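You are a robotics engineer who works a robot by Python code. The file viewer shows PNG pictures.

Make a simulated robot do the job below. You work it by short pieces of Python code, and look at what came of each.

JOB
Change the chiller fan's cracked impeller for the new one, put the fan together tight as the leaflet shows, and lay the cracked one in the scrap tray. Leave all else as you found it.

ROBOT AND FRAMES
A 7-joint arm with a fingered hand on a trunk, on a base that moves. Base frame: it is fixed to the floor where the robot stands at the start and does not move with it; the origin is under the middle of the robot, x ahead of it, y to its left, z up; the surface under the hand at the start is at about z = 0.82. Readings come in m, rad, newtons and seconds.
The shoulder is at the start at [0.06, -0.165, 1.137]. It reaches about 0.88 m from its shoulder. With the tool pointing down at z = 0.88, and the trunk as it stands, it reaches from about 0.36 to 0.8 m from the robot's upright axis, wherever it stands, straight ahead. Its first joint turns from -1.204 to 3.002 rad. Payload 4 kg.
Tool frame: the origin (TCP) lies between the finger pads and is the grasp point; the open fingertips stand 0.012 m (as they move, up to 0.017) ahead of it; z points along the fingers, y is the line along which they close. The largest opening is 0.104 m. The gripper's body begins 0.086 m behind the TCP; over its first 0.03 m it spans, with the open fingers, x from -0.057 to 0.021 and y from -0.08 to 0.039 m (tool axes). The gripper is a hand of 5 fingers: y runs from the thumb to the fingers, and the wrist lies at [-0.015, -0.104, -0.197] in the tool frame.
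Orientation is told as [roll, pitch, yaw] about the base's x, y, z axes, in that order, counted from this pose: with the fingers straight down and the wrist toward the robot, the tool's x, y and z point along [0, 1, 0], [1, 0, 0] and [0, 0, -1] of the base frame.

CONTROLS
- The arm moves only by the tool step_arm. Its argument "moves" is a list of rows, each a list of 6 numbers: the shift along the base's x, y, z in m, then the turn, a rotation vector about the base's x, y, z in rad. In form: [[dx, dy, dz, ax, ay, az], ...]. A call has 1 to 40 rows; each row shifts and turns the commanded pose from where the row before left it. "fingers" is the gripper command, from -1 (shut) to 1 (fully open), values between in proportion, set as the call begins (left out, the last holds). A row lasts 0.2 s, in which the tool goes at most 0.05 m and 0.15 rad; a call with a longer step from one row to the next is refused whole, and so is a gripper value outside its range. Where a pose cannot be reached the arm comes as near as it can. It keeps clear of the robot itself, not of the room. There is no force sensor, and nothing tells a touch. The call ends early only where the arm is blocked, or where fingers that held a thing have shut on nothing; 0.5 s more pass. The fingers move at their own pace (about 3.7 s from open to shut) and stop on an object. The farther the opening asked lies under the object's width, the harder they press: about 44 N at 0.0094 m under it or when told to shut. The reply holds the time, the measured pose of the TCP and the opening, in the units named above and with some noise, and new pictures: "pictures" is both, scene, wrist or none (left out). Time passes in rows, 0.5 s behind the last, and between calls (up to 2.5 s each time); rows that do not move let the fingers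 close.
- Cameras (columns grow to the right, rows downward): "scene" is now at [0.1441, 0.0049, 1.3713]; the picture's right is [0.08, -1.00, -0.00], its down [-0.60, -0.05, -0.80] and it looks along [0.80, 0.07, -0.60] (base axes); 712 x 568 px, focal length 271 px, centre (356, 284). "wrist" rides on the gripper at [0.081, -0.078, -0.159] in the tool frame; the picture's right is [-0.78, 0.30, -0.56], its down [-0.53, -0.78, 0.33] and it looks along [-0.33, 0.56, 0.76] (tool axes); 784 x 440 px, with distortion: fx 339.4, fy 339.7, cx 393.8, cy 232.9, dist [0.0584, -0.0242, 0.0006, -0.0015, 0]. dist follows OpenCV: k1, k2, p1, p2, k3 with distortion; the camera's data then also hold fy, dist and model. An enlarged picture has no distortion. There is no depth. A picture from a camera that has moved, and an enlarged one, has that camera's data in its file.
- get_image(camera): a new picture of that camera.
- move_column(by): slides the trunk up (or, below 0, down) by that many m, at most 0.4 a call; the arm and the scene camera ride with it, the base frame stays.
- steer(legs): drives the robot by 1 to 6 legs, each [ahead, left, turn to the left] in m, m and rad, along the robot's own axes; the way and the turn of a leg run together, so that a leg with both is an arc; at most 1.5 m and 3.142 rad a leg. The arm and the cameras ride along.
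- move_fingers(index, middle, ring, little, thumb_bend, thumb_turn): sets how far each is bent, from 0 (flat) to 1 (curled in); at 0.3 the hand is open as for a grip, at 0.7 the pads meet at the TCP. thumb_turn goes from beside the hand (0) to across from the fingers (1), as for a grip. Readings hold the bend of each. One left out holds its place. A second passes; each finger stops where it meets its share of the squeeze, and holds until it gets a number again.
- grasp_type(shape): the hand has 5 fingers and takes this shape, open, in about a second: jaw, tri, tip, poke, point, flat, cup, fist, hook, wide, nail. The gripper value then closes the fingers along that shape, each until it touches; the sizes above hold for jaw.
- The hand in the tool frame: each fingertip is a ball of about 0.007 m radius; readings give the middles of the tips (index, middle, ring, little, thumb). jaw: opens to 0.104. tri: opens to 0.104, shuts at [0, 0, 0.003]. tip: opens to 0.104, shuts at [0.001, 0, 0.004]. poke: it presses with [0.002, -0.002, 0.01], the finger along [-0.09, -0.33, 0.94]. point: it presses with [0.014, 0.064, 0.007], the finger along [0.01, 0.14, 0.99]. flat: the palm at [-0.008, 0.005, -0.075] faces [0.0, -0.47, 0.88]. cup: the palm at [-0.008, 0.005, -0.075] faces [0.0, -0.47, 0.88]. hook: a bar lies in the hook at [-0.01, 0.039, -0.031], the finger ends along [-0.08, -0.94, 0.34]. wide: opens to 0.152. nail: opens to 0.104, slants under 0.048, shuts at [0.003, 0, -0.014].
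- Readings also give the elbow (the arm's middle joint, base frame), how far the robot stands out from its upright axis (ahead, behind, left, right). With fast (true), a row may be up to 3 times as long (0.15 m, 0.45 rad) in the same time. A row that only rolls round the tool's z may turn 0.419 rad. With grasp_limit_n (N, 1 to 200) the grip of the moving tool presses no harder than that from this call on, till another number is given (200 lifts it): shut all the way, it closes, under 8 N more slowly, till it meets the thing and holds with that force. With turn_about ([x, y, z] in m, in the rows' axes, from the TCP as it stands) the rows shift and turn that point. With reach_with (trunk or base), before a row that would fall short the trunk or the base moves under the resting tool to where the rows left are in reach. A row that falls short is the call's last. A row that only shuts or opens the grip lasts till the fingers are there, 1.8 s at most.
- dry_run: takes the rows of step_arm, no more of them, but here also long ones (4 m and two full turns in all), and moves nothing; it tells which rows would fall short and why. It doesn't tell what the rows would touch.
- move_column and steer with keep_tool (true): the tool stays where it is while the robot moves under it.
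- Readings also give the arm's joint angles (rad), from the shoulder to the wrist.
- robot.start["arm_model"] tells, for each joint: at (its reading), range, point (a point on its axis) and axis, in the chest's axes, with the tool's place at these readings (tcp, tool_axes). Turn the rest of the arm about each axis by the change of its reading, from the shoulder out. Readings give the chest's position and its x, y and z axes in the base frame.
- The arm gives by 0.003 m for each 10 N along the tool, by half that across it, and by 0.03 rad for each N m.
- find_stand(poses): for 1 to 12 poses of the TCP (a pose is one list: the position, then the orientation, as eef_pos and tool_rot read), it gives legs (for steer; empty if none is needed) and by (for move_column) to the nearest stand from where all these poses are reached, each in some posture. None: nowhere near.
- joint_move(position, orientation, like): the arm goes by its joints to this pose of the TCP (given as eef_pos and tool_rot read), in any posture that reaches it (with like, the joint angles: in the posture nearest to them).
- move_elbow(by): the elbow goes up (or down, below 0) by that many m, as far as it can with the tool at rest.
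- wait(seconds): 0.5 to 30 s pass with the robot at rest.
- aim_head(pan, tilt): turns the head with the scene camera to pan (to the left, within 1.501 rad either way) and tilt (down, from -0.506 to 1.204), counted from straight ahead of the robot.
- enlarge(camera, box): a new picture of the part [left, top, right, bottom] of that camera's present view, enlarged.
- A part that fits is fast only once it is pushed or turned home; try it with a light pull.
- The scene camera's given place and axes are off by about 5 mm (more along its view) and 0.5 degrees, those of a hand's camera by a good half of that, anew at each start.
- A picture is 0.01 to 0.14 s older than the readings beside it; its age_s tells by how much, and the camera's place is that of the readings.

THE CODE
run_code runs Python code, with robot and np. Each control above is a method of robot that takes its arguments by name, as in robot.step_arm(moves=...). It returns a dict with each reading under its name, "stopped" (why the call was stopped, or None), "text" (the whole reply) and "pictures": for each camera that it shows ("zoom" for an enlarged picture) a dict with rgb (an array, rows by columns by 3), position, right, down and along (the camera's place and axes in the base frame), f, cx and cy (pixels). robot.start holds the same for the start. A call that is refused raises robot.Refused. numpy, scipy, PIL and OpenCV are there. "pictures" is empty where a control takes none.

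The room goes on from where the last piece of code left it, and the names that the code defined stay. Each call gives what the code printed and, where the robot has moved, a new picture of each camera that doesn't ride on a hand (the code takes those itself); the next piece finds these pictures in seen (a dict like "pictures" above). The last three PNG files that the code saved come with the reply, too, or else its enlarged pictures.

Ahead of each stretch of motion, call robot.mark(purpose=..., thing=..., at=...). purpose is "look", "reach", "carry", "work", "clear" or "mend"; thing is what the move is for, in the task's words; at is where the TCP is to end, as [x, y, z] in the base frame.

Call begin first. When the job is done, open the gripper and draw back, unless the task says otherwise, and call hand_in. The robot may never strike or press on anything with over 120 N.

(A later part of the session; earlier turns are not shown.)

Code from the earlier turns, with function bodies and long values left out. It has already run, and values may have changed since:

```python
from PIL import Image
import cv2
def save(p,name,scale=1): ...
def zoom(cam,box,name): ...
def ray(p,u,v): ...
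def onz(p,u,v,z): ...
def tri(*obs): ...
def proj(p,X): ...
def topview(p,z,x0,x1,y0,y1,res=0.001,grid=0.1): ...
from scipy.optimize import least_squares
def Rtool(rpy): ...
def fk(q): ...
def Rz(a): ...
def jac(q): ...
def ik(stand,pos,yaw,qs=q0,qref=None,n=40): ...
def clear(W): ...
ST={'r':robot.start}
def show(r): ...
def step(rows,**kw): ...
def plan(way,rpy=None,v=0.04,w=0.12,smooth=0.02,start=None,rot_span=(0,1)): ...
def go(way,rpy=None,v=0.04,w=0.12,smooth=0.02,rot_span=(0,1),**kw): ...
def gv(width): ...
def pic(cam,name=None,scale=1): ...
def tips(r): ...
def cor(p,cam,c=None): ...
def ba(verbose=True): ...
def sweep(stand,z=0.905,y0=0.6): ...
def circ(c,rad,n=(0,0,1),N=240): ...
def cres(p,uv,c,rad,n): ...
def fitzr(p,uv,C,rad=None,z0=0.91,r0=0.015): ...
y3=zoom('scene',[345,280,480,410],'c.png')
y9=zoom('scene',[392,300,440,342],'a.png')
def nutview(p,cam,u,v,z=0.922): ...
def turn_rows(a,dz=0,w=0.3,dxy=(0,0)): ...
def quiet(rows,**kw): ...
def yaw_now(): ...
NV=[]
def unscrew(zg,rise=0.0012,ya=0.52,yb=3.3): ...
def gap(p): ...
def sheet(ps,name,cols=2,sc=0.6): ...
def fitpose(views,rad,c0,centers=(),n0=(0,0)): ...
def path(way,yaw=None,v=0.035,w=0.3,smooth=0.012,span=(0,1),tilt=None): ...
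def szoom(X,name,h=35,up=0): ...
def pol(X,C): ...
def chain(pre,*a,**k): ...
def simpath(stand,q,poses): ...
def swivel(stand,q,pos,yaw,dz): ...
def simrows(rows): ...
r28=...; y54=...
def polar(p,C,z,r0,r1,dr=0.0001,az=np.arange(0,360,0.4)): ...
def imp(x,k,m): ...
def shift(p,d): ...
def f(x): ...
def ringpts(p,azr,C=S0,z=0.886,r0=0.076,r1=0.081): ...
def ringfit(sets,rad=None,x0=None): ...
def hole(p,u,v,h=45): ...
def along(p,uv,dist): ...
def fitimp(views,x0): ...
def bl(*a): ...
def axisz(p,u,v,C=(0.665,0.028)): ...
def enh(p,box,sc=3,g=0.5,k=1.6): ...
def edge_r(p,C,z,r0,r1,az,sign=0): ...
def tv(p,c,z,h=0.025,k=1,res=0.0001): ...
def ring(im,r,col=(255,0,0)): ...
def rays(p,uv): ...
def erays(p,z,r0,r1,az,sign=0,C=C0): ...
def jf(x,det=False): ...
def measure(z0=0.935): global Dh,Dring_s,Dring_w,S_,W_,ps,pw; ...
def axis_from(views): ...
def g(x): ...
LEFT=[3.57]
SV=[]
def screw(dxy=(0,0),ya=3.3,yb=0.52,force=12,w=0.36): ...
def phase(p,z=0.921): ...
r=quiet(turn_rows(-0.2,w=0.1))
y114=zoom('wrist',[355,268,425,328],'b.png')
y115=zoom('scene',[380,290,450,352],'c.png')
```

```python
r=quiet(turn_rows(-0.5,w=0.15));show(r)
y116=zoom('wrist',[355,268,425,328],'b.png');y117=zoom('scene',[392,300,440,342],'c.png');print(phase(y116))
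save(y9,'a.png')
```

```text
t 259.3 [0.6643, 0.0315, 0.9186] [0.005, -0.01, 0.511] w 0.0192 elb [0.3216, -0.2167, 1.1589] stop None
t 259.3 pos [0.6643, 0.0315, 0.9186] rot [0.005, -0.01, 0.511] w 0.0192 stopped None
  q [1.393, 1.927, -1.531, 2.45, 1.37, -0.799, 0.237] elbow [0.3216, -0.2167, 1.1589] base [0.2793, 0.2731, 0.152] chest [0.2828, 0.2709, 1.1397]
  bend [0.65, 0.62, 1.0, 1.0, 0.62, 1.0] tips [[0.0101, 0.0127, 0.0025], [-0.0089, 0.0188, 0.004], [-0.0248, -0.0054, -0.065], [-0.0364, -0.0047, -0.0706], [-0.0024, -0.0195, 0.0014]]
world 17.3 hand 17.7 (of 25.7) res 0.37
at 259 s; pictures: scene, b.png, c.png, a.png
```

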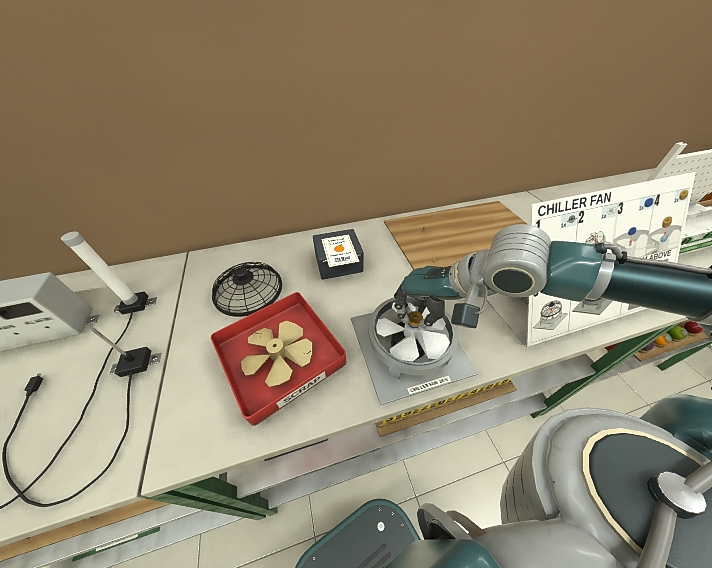

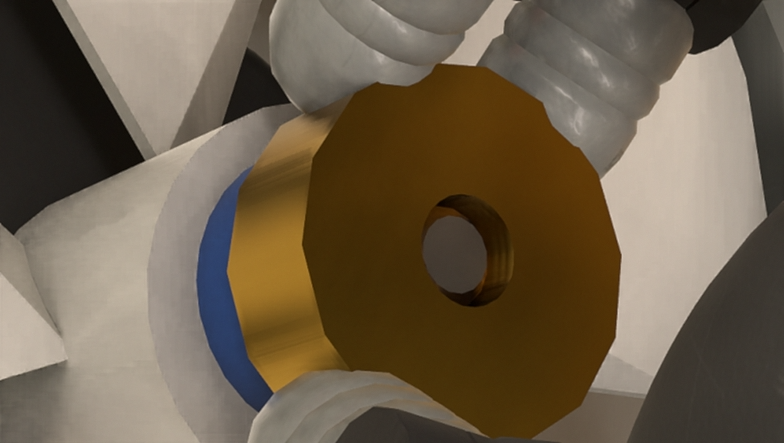

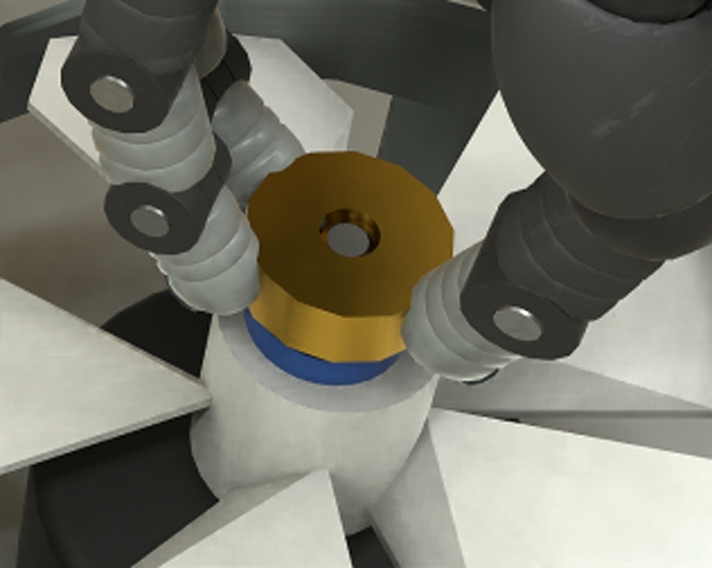

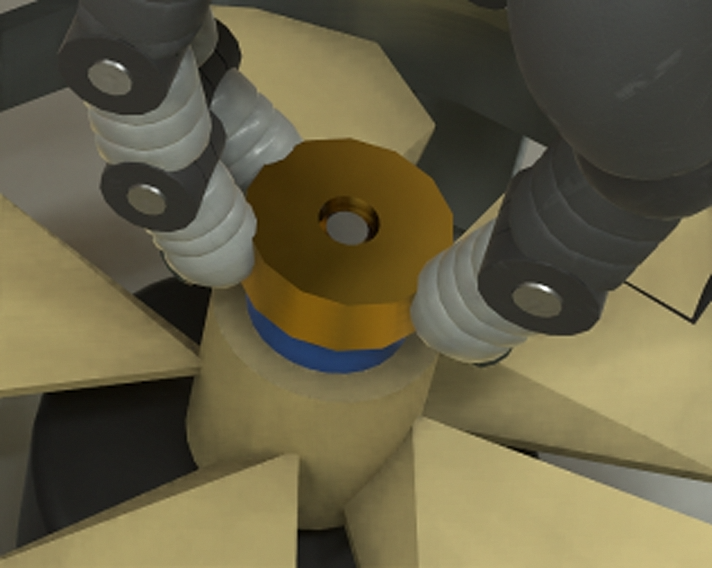

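```python
y118=zoom('scene',[335,280,490,415],'a.png')
def tvp(p): return topview(cor(p,'s'),0.822,0.53,0.80,-0.11,0.17,res=0.0005,grid=0)
A_,B_=tvp(y3),tvp(y118)
Image.fromarray(np.hstack([B_,np.stack([A_[...,1],B_[...,1],B_[...,1]],2)])).save('b.png')
for nm,p in [('1',SV[-2][2]),('2',SV[-1][2]),('3',y114),('4',y116)]: pass
Image.fromarray(np.hstack([nutview(y9,'s',349,221),nutview(SV[-2][1],'s',346.5,230),nutview(y117,'s',349.5,233)])).save('c.png')
```

```text
at 259 s; pictures: a.png, b.png, c.png
```

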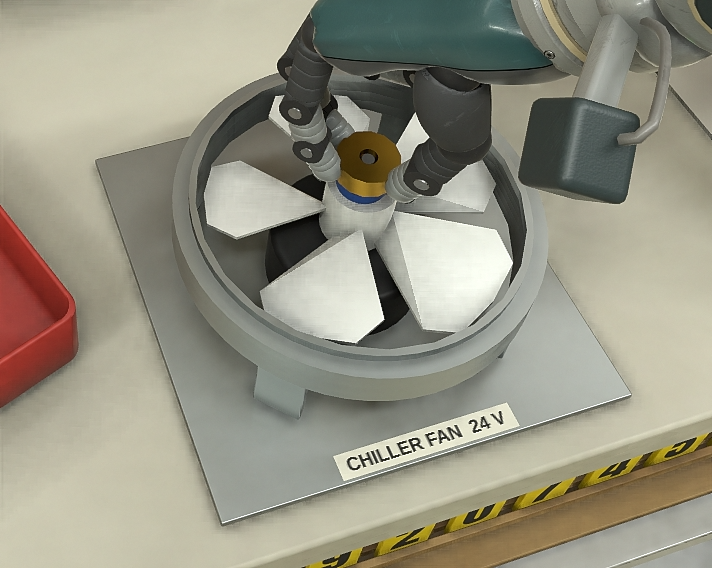

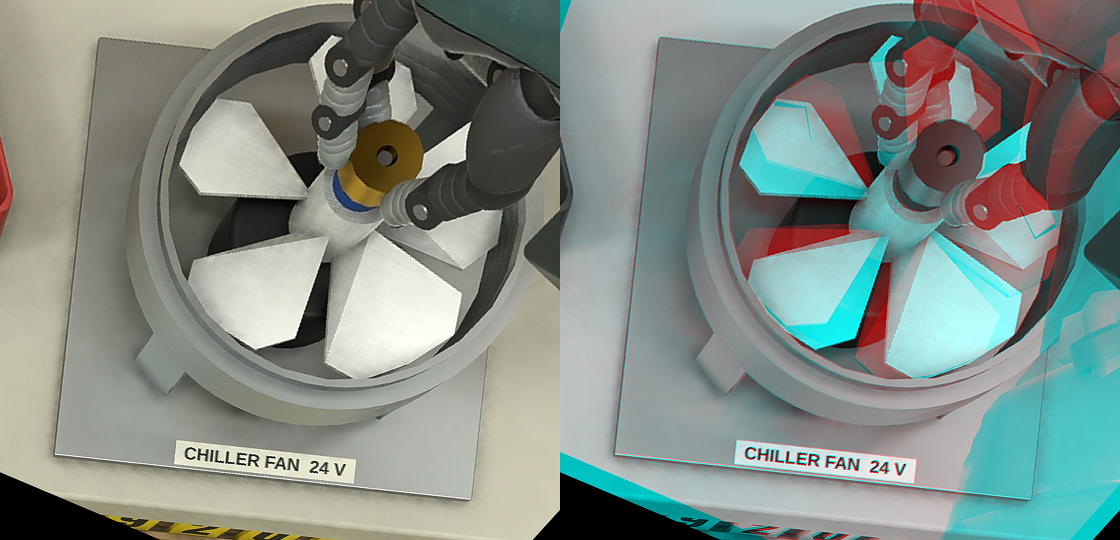

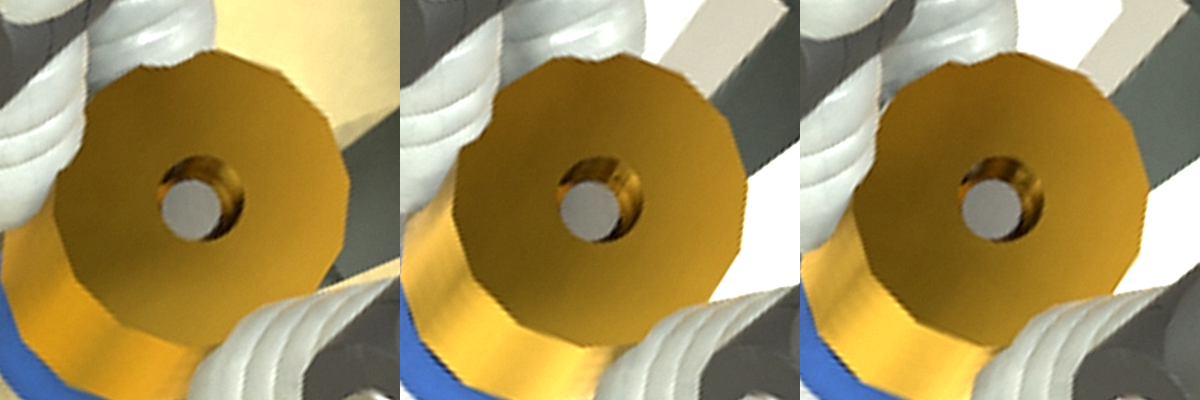

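```python
def depth(p,hc,sc):
    q=cor(p,'w');a=np.asarray(p['rgb']).astype(float);a=cv2.GaussianBlur(a,(0,0),1.0)
    m=np.zeros(a.shape[:2],'uint8');cv2.circle(m,sc,50,1,-1);g=((a[...,2]>0.5*a[...,0])&(m>0)&(a[...,0]>35)).astype('uint8')
    c=max(cv2.findContours(g,cv2.RETR_EXTERNAL,cv2.CHAIN_APPROX_NONE)[0],key=len)[:,0].astype(float);c=c[c[:,0]>sc[0]-12]
    X=np.array([onz(q,u,v,0.921)[:2] for u,v in c]);s1=least_squares(lambda x:(np.hypot(*(X-x[:2]).T)-0.003)*1e4,X.mean(0),loss='cauchy').x
    org=((a[...,2]<0.42*a[...,0])&(a[...,0]>20)).astype('uint8')
    c=max(cv2.findContours(org,cv2.RETR_EXTERNAL,cv2.CHAIN_APPROX_NONE)[0],key=len)[:,0].astype(float);c=c[(c[:,0]>c[:,0].max()-185)&(c[:,1]<435)&(c[:,1]>3)][::3]
    X=np.array([onz(q,u,v,0.921)[:2] for u,v in c]);P=2*np.pi/14;c0=onz(q,*hc,0.921)[:2]
    s2=min([least_squares(lambda x:(np.hypot(*(X-x[:2]).T)*np.cos((np.arctan2((X-x[:2])[:,1],(X-x[:2])[:,0])-x[2])%P-P/2)-x[3])*1e4,[*c0,p0,0.0147],x_scale=[.001,.001,.05,.001],loss='cauchy',f_scale=0.5) for p0 in np.arange(4)*P/4],key=lambda s:s.cost).x
    v=q['position']-np.r_[s2[:2],0.921];return round(float((s1-s2[:2])@v[:2]/(v[:2]@v[:2])*v[2]*1000),2)
print('old 0.44 turn',depth(NV[0][0],(459,217),(443,223)))
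print('0.47',depth(SV[-3][2],(426,237),(410,243)),'0.03',depth(SV[-2][2],(428,238),(414,243)),'+43deg',depth(SV[-1][2],(466,262),(452,266)),'+10deg',depth(y114,(461,253),(448,257)),'last',depth(y116,(468,250),(454,254)))
ims=[topview(cor(p,'s'),0.885,0.62,0.73,-0.04,0.07,res=0.00028,grid=0) for p in (SV[-2][1],y115,y117)]
Image.fromarray(np.hstack(ims)).save('a.png')
```

```text
old 0.44 turn 2.57
0.47 2.68 0.03 2.02 +43deg 1.88 +10deg 1.86 last 1.69
at 259 s; pictures: a.png
```

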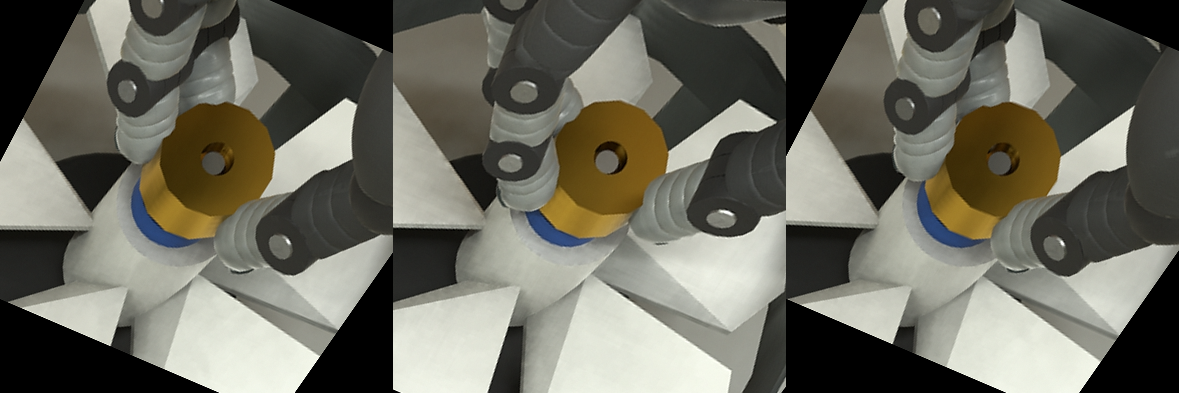

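```python
LEFT.append(-0.2)
screw(ya=2.3,yb=1.66,force=22,w=0.16)
print(phase(SV[-1][0]),'|',phase(SV[-1][2]));show(ST['r'])
save(SV[-1][0],'a.png');save(SV[-1][2],'b.png')
r=quiet(turn_rows(-0.22,w=0.11));show(r)
y119=zoom('wrist',[355,268,425,328],'c.png');print(phase(y119))
```

```text
t 262.0 [0.6636, 0.029, 0.918] [-0.002, -0.005, 2.299] w 0.0378 elb [0.471, -0.2053, 1.1328] stop None
t 264.4 [0.6602, 0.0274, 0.9192] [0.001, -0.006, 1.661] w 0.018 elb [0.4018, -0.218, 1.1454] stop None
left -0.3 [0.0088, 0.0107, 0.0033] [-0.0084, 0.0181, 0.0041] [-0.0048, -0.0197, 0.0022] {'blue_left': 170, 'yc': 285, 'nut_l': 25, 'nut_r': 419, 'mid': 222.0} {'blue_left': 215, 'yc': 298, 'nut_l': 27, 'nut_r': 418, 'mid': 222.5}
world 18.3 hand 20.0 (of 25.7) res 0.20 | world 5.7 hand 18.1 (of 25.7) res 0.27
t 264.4 pos [0.6602, 0.0274, 0.9192] rot [0.001, -0.006, 1.661] w 0.018 stopped None
  q [1.36, 1.679, -1.442, 2.066, 2.164, -1.236, -1.25] elbow [0.4018, -0.218, 1.1454] base [0.2792, 0.2731, 0.152] chest [0.2809, 0.2695, 1.1376]
  bend [0.68, 0.62, 1.0, 1.0, 0.62, 1.0] tips [[0.0088, 0.0107, 0.0033], [-0.0084, 0.0181, 0.0041], [-0.0245, -0.0059, -0.0639], [-0.0369, -0.0062, -0.0703], [-0.0048, -0.0197, 0.0022]]
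t 265.1 [0.6599, 0.0298, 0.9189] [0.003, -0.01, 1.444] w 0.0185 elb [0.3768, -0.2206, 1.1454] stop None
t 265.1 pos [0.6599, 0.0298, 0.9189] rot [0.003, -0.01, 1.444] w 0.0185 stopped None
  q [1.379, 1.749, -1.466, 2.133, 2.117, -1.115, -1.063] elbow [0.3768, -0.2206, 1.1454] base [0.2793, 0.2731, 0.152] chest [0.2821, 0.2693, 1.1353]
  bend [0.68, 0.62, 1.0, 1.0, 0.62, 1.0] tips [[0.0088, 0.0107, 0.0033], [-0.0091, 0.0177, 0.0044], [-0.025, -0.0051, -0.065], [-0.0379, -0.0053, -0.0699], [-0.0032, -0.0186, 0.0022]]
world 21.6 hand 20.1 (of 25.7) res 0.25
at 265 s; pictures: scene, a.png, b.png, c.png
```

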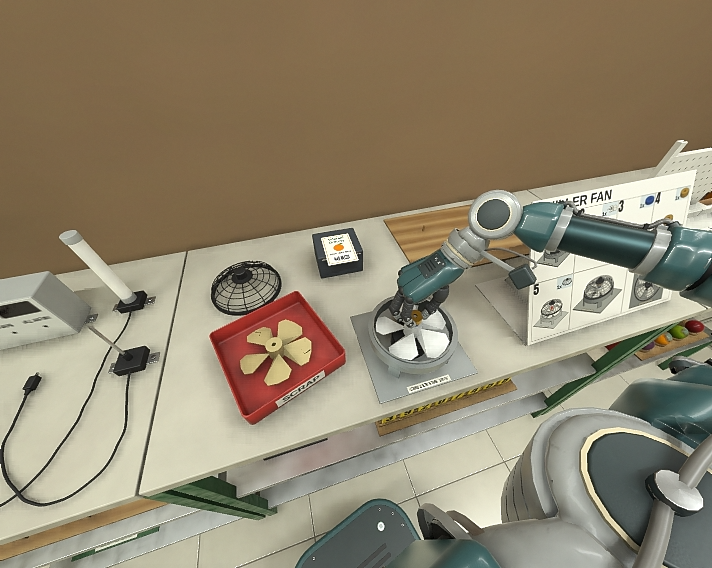

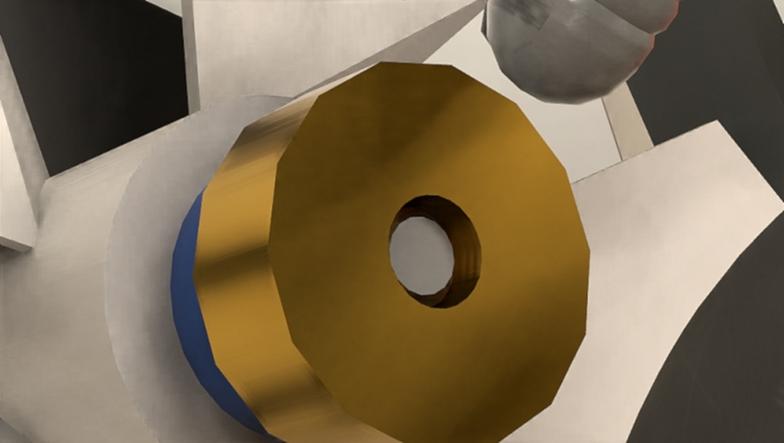

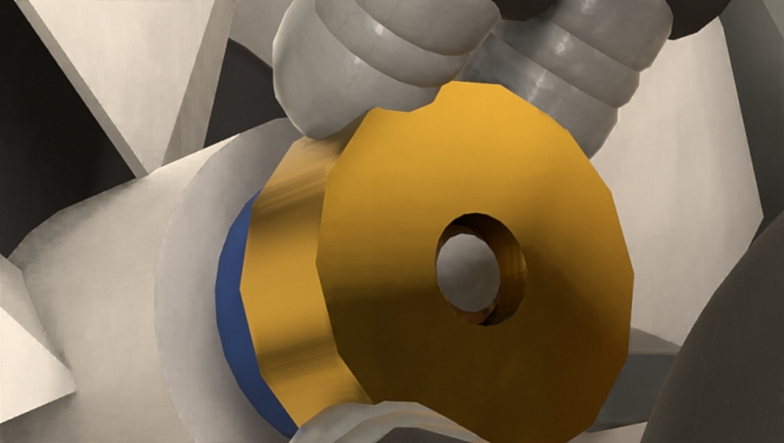

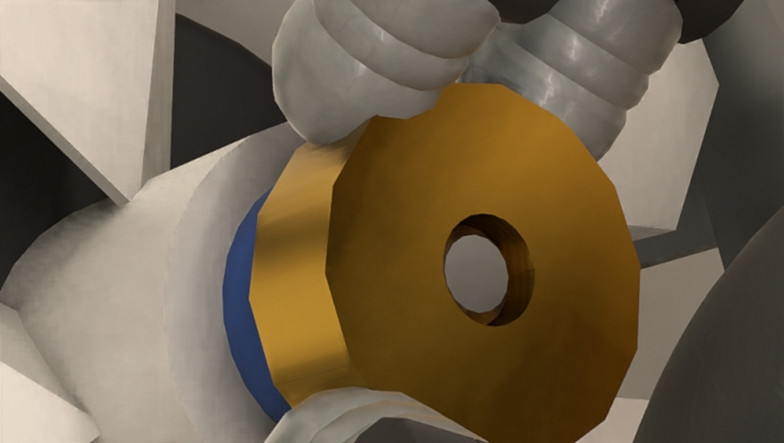

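```python
def wph(p): return float(phase(p).split()[1])
last=wph(y119);PS=[]
for k in range(3):
    r=quiet(turn_rows(-0.3,w=0.11));print(r['fingertips'][0],r['fingertips'][1],r['fingertips'][4])
    p=robot.enlarge(camera='wrist',box=[355,268,425,328])['pictures']['zoom'];PS.append(p);w=wph(p);mv=(last-w+4)%25.71-4;last=w;print('nut turned',round(mv,1),'of 17.2',phase(p))
    if mv<6: break
sheet(PS,'a.png');y120=zoom('scene',[380,290,450,352],'b.png');save(PS[-1],'c.png')
```

```text
t 266.3 [0.6622, 0.0312, 0.9187] [0.003, -0.007, 1.137] w 0.0147 elb [0.3498, -0.2215, 1.1506] stop None
[0.0077, 0.0065, 0.0018] [-0.0129, 0.0127, 0.0032] [0.0119, -0.004, -0.002]
nut turned 3.1 of 17.2 world 18.5 hand 9.2 (of 25.7) res 2.20
at 266 s; pictures: scene, a.png, b.png, c.png
```

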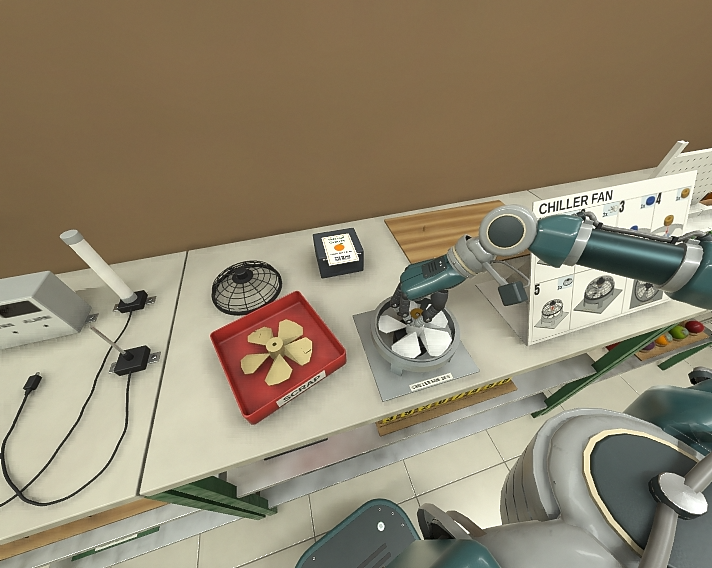

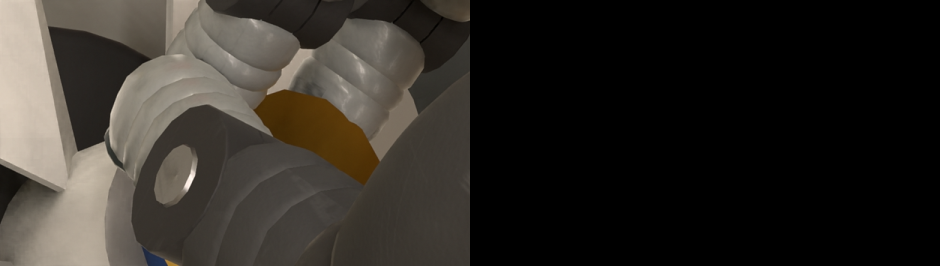

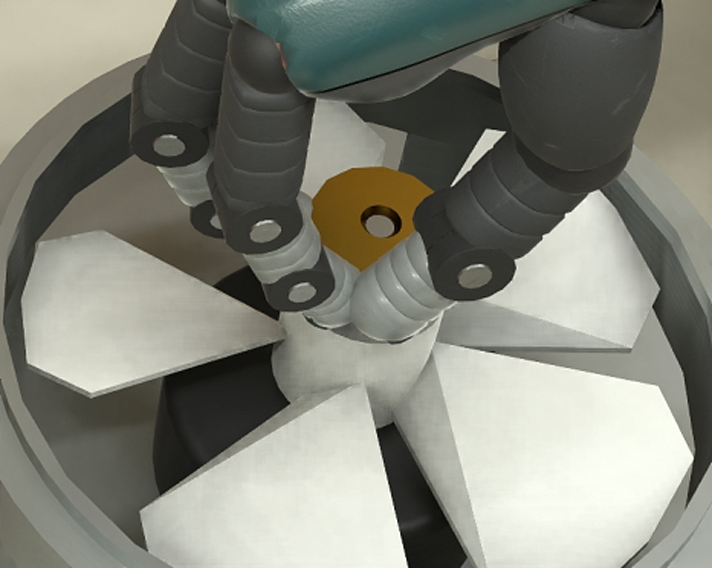

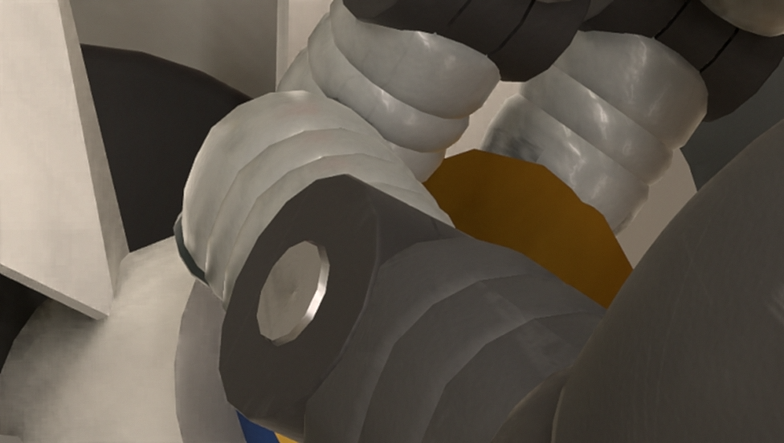

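```python
y121=zoom('scene',[335,280,490,415],'a.png')
B_=tvp(y121)
Image.fromarray(np.hstack([B_,np.stack([A_[...,1],B_[...,1],B_[...,1]],2)])).save('b.png')
y122=zoom('wrist',[300,220,470,380],'c.png');show(ST['r'])
print(onz(cor(y120,'s'),380,220,0.9205))
```

```text
t 266.3 pos [0.6622, 0.0312, 0.9187] rot [0.003, -0.007, 1.137] w 0.0147 stopped None
  q [1.4, 1.833, -1.499, 2.234, 1.969, -0.946, -0.735] elbow [0.3498, -0.2215, 1.1506] base [0.2793, 0.2733, 0.154] chest [0.2822, 0.2701, 1.1357]
  bend [0.71, 0.66, 1.0, 1.0, 0.64, 0.96] tips [[0.0077, 0.0065, 0.0018], [-0.0129, 0.0127, 0.0032], [-0.0248, -0.0044, -0.0649], [-0.0379, -0.0053, -0.0699], [0.0119, -0.004, -0.002]]
[0.6674 0.0226 0.9205]
at 266 s; pictures: a.png, b.png, c.png
```

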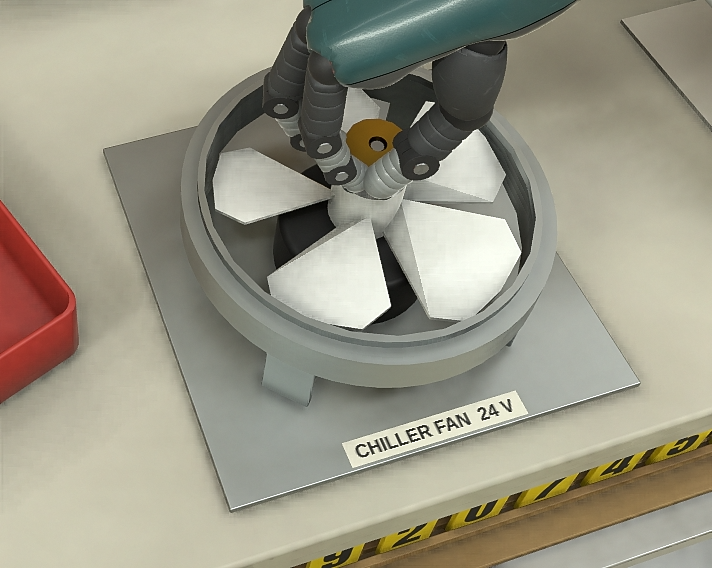

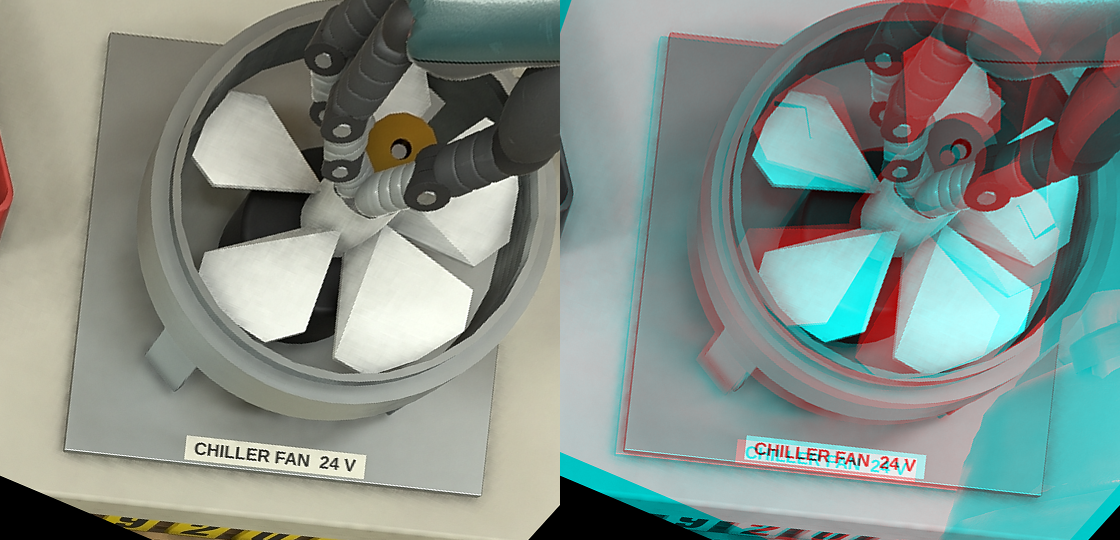

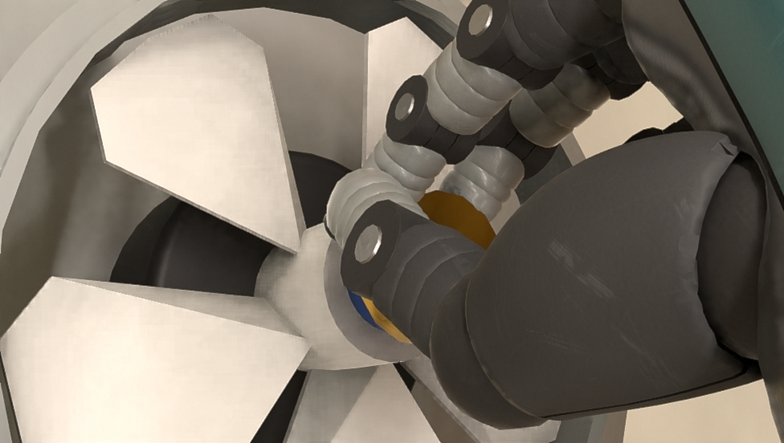

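```python
robot.mark(purpose='mend',thing='brass nut',at=[0.6665,0.0228,0.919])
r=quiet([[-0.002,0.001,0,0,0,0],[-0.002,0.001,0,0,0,0],[-0.001,0,0,0,0,0],[0,0,0,0,0,0],[0,0,0,0,0,0],[0,0,0,0,0,0]],fingers=gv(0.052));show(r)
y123=zoom('wrist',[330,240,460,360],'a.png');y124=zoom('scene',[380,290,450,352],'b.png')
```

```text
t 267.7 [0.659, 0.0305, 0.9191] [0.0, -0.004, 1.132] w 0.0522 elb [0.3491, -0.2214, 1.1486] stop None
t 267.7 pos [0.659, 0.0305, 0.9191] rot [0.0, -0.004, 1.132] w 0.0522 stopped None
  q [1.398, 1.843, -1.496, 2.25, 1.96, -0.946, -0.723] elbow [0.3491, -0.2214, 1.1486] base [0.2793, 0.273, 0.152] chest [0.2816, 0.2693, 1.1362]
  bend [0.5, 0.5, 0.95, 0.96, 0.5, 1.0] tips [[0.0084, 0.0323, 0.0041], [-0.0075, 0.0321, 0.0038], [-0.0248, -0.0069, -0.055], [-0.0364, -0.0082, -0.063], [-0.0002, -0.0337, 0.0029]]
at 268 s; pictures: scene, a.png, b.png
```

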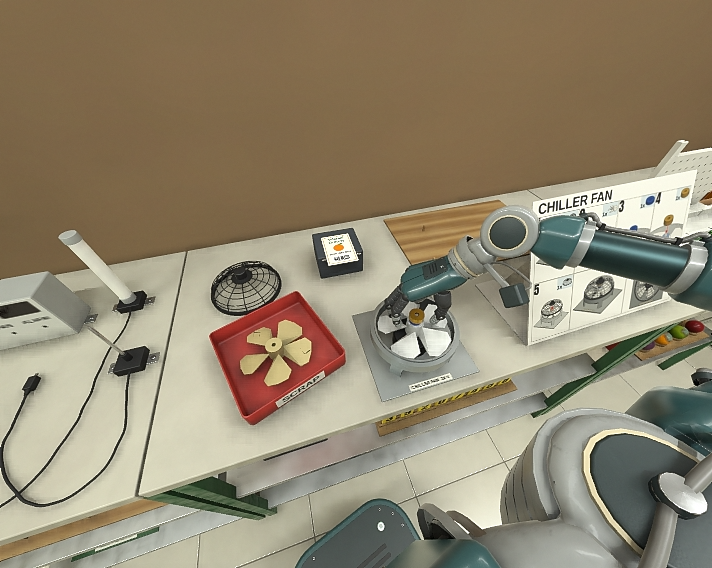

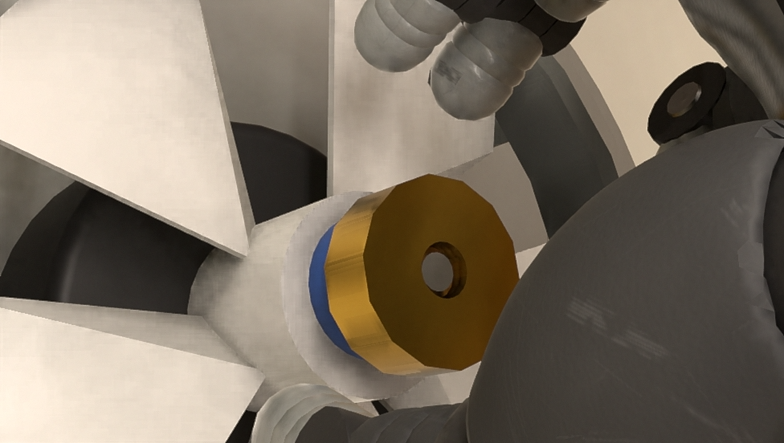

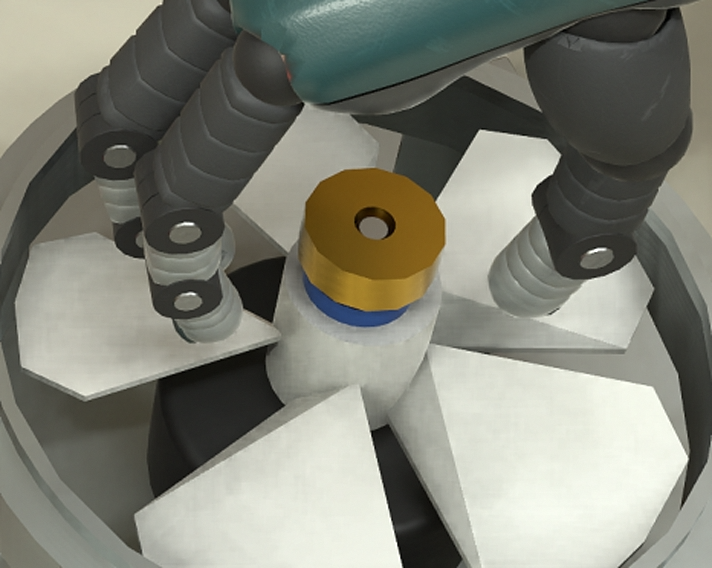

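```python
ref=(onz(cor(y54,'w'),428,218.3,r28['eef_pos'][2]+0.003)-r28['eef_pos'])@Rtool(r28['tool_rot'])
r=ST['r'];Xn=onz(cor(y123,'w'),444,270,0.9207);print(Xn,onz(cor(y124,'s'),375,222,0.9207),ref)
T=Xn-Rtool([0,0,1.75])@np.array([ref[0],ref[1],0]);print(T)
r=quiet(path([[T[0],T[1],0.9187]],1.75))
a=zoom('wrist',[355,268,425,328],'a.png');print('open',phase(a));last=wph(a)
robot.mark(purpose='work',thing='brass nut',at=[T[0],T[1],0.9187])
r=quiet([[0]*6],fingers=-1,grasp_limit_n=14);print(r['fingertips'][0],r['fingertips'][1],r['fingertips'][4])
PS=[robot.enlarge(camera='wrist',box=[355,268,425,328])['pictures']['zoom']];print('shut',phase(PS[0]));last=wph(PS[0])
for k in range(2):
    r=quiet(turn_rows(-0.28,w=0.11));print(r['fingertips'][0],r['fingertips'][1],r['fingertips'][4])
    p=robot.enlarge(camera='wrist',box=[355,268,425,328])['pictures']['zoom'];PS.append(p);w=wph(p);mv=(last-w+4)%25.71-4;last=w;print('nut turned',round(mv,1),'of 16',phase(p))
    if mv<5: break
sheet(PS,'b.png');save(PS[-1],'c.png')
```

```text
[0.6692 0.0222 0.9207] [0.6671 0.0225 0.9207] [ 0.001  -0.0004 -0.003 ]
[0.6701 0.0227 0.9207]
t 269.4 [0.67, 0.0232, 0.9187] [-0.001, -0.007, 1.753] w 0.0522 elb [0.4134, -0.2164, 1.1375] stop None
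open world 19.6 hand 0.9 (of 25.7) res 0.24
t 271.5 [0.6699, 0.0235, 0.9185] [0.001, -0.005, 1.749] w 0.0222 elb [0.4135, -0.217, 1.1398] stop None
[0.0082, 0.0169, 0.0037] [-0.0089, 0.0168, 0.0042] [0.0012, -0.0198, 0.0023]
shut world 19.3 hand 0.7 (of 25.7) res 0.42
t 272.7 [0.6676, 0.0225, 0.9193] [0.001, -0.006, 1.48] w 0.0223 elb [0.3849, -0.2204, 1.1428] stop None
[0.0082, 0.0169, 0.0037] [-0.0089, 0.0168, 0.0042] [-0.0042, -0.0189, 0.0017]
nut turned 0.1 of 16 world 19.2 hand 16.1 (of 25.7) res 0.21
at 273 s; pictures: scene, a.png, b.png, c.png
```

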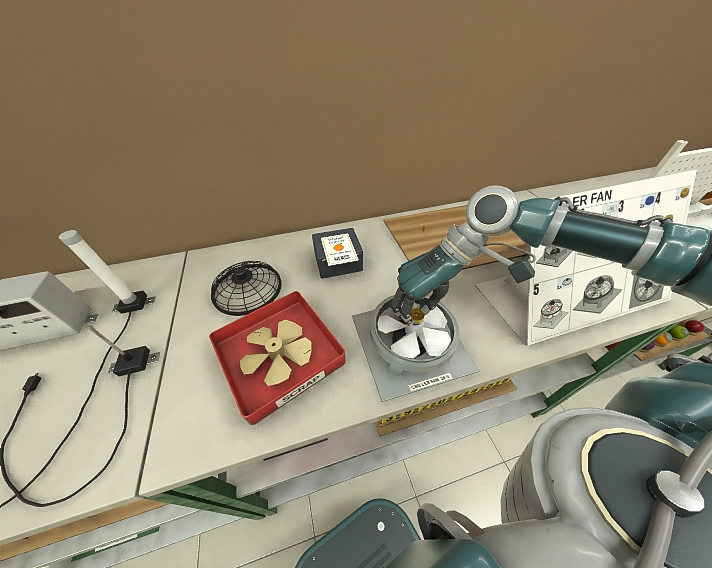

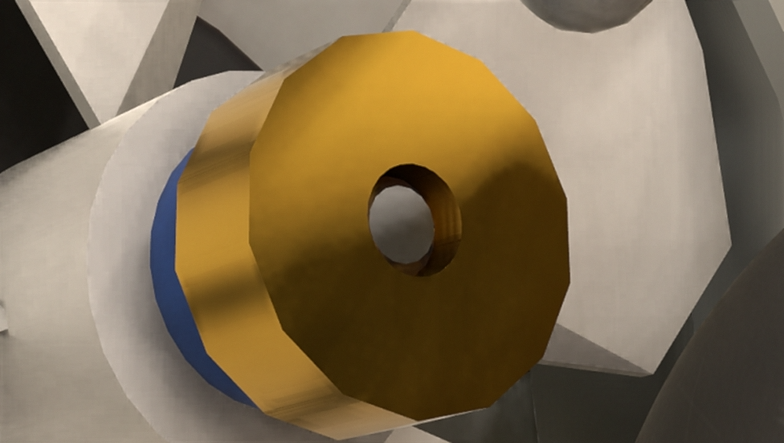

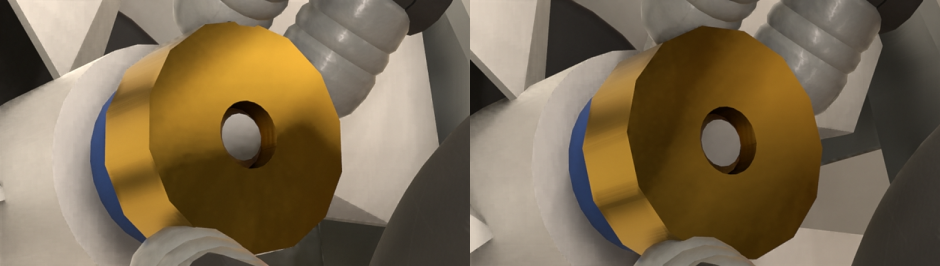

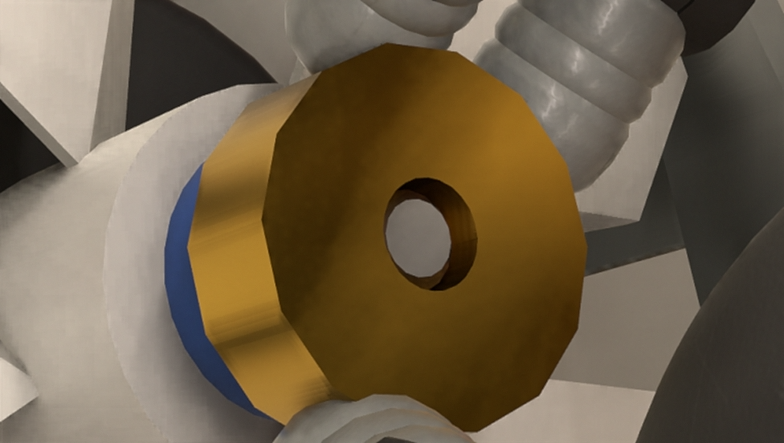

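```python
robot.mark(purpose='clear',thing='brass nut',at=list(ST['r']['eef_pos']))
r=quiet([[0]*6],fingers=gv(0.046))
a=zoom('wrist',[355,268,425,328],'x.png');print('after release',phase(a))
robot.mark(purpose='reach',thing='fan guard knob',at=[0.9745,0.3338,0.88])
p=np.array(ST['r']['eef_pos'])
rows=chain([[0,0,0.008,0,0,0],[0,0,0.016,0,0,0]],[[p[0]+0.012,p[1]+0.012,0.962],[0.9745,0.3338,0.945],[0.9745,0.3338,0.903]],0.68,v=0.04,span=(0,0.8),tilt=(0,0),smooth=0.01)
t=robot.dry_run(moves=rows.tolist())['text'];print(len(rows),t,simrows(rows).min())
if t.startswith('every'):
    r=quiet(rows); r52=r; show(r)
    y125=zoom('wrist',[310,215,470,380],'a.png');y126=szoom([0.9745,0.3338,0.885],'b.png',25);y127=szoom([0.667,0.023,0.89],'c.png',46)
```

```text
t 274.4 [0.6691, 0.0231, 0.9193] [0.001, -0.004, 1.474] w 0.0456 elb [0.3849, -0.2204, 1.1428] stop None
after release world 19.3 hand 16.6 (of 25.7) res 0.21
17 every row is in reach
fingertips at the last pose, as now bent (base frame): [[0.993, 0.36, 0.898], [1.004, 0.345, 0.898], [0.985, 0.31, 0.959], [0.992, 0.3, 0.964], [0.952, 0.314, 0.899]] 0.13806323447722907
t 278.3 [0.9744, 0.3335, 0.9038] [-0.002, 0.004, 0.68] w 0.0456 elb [0.6907, 0.0142, 1.1129] stop None
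t 278.3 pos [0.9744, 0.3335, 0.9038] rot [-0.002, 0.004, 0.68] w 0.0456 stopped None
  q [1.492, 0.522, -1.543, 1.29, 1.319, -0.918, 0.305] elbow [0.6907, 0.0142, 1.1129] base [0.2793, 0.2731, 0.152] chest [0.2846, 0.271, 1.1375]
  bend [0.52, 0.52, 0.95, 0.96, 0.54, 1.0] tips [[0.0087, 0.0301, 0.0033], [-0.0091, 0.0303, 0.0046], [-0.0249, -0.007, -0.0564], [-0.0366, -0.0079, -0.0606], [-0.0013, -0.0309, 0.0021]]
at 278 s; pictures: scene, a.png, b.png, c.png
```

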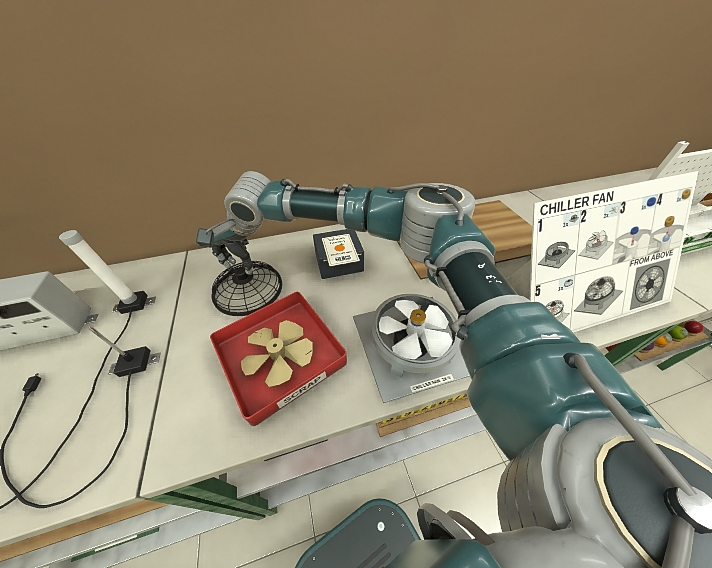

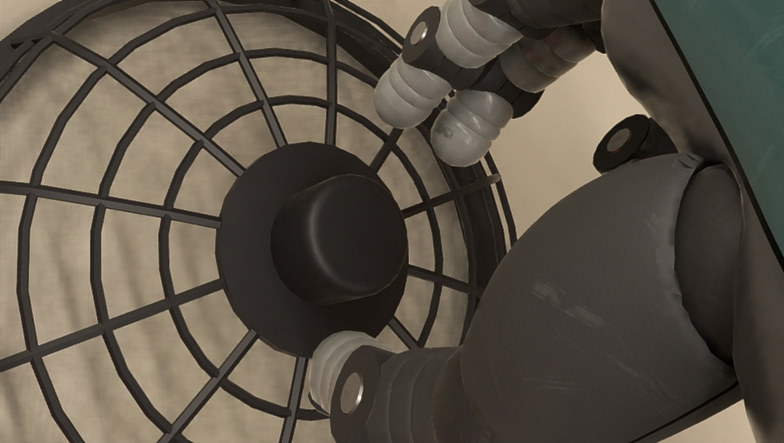

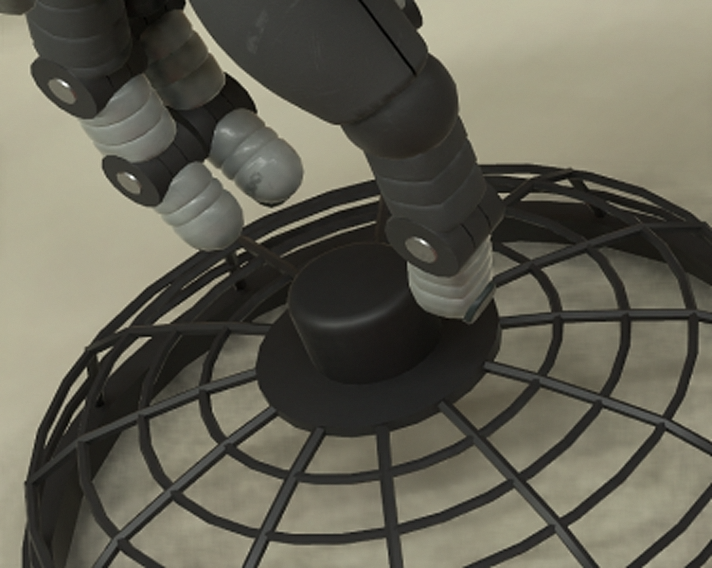

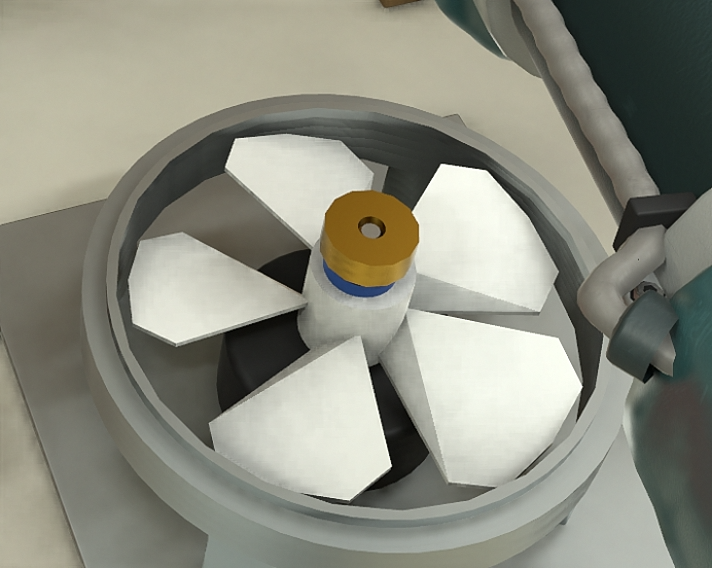

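```python
pw,ps=cor(y125,'w'),cor(y126,'s');Rt=Rtool(r52['tool_rot']);P=np.array(r52['eef_pos'])
Xd,e=tri((pw,313,249),(ps,377,357));print(Xd,e,(Xd-P)@Rt, onz(pw,313,249,0.866))
FC=onz(cor(y127,'s'),372,227,0.9207);print('fan',FC)
Xd2=onz(pw,313,249,0.866)-Rt@np.array([ref[0],ref[1],0]);d=Xd2-P;d[2]=0.8795-P[2];print(d)
assert np.hypot(*d[:2])<0.005
r=quiet([[d[0]/2,d[1]/2,d[2]*.25,0,0,0],[d[0]/2,d[1]/2,d[2]*.4,0,0,0],[0,0,d[2]*.25,0,0,0],[0,0,d[2]*.1,0,0,0]])
r=quiet([[0]*6],fingers=-1,grasp_limit_n=14);r53=r;show(r)
y128=zoom('wrist',[310,215,470,380],'c.png')
robot.mark(purpose='carry',thing='fan guard',at=[0.668,0.0225,0.94])
p=np.array(r['eef_pos'])
rows=chain([[0,0,0.006,0,0,0],[0,0,0.015,0,0,0]],[[p[0],p[1],0.975],[0.80,0.155,1.015],[0.668,0.0225,1.012],[0.668,0.0225,0.962]],0.71,v=0.035,span=(0,0.8),smooth=0.012)
t=robot.dry_run(moves=rows.tolist())['text'];print(len(rows),t,simrows(rows).min())
if t.startswith('every') and r['gripper_width']>0.012:
    r=quiet(rows); r54=r; show(r)
    y129=zoom('wrist',[150,150,470,440],'a.png');y130=szoom([0.667,0.023,0.905],'b.png',52)
```

```text
[0.9776 0.3351 0.8617] [0.0016, 0.0016] [-0.0007  0.0037  0.0421] [0.9759 0.334  0.866 ]
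fan [0.6669 0.0225 0.9207]
[ 0.0025 -0.     -0.0243]
t 279.3 [0.9798, 0.3333, 0.8777] [-0.005, 0.001, 0.679] w 0.0456 elb [0.6932, 0.0203, 1.1042] stop None
t 281.4 [0.9776, 0.3337, 0.8785] [-0.001, 0.002, 0.681] w 0.0216 elb [0.6897, 0.0194, 1.1044] stop None
t 281.4 pos [0.9776, 0.3337, 0.8785] rot [-0.001, 0.002, 0.681] w 0.0216 stopped None
  q [1.461, 0.506, -1.567, 1.253, 1.312, -0.869, 0.293] elbow [0.6897, 0.0194, 1.1044] base [0.2793, 0.2731, 0.152] chest [0.2849, 0.2709, 1.1389]
  bend [0.62, 0.64, 0.99, 0.99, 0.62, 1.0] tips [[0.0084, 0.0189, 0.0028], [-0.0089, 0.015, 0.0025], [-0.0242, -0.0069, -0.0614], [-0.0352, -0.0079, -0.0663], [0.0003, -0.017, 0.0032]]
21 every row is in reach
fingertips at the last pose, as now bent (base frame): [[0.677, 0.041, 0.958], [0.685, 0.026, 0.958], [0.678, 0.0, 1.023], [0.685, -0.01, 1.028], [0.654, 0.012, 0.959]] 0.1528841141695393
t 286.1 [0.6659, 0.0219, 0.9604] [-0.001, 0.007, 0.703] w 0.0193 elb [0.3265, -0.2166, 1.1315] stop None
t 286.1 pos [0.6659, 0.0219, 0.9604] rot [-0.001, 0.007, 0.703] w 0.0193 stopped None
  q [1.639, 1.908, -1.536, 2.361, 1.688, -1.021, -0.108] elbow [0.3265, -0.2166, 1.1315] base [0.2793, 0.2731, 0.152] chest [0.2815, 0.269, 1.1362]
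  bend [0.61, 0.64, 1.0, 1.0, 0.64, 1.0] tips [[0.0084, 0.0189, 0.0028], [-0.0097, 0.0153, 0.0041], [-0.0251, -0.005, -0.0659], [-0.0374, -0.0059, -0.0697], [-0.0002, -0.0175, 0.0028]]
at 286 s; pictures: scene, c.png, a.png, b.png
```

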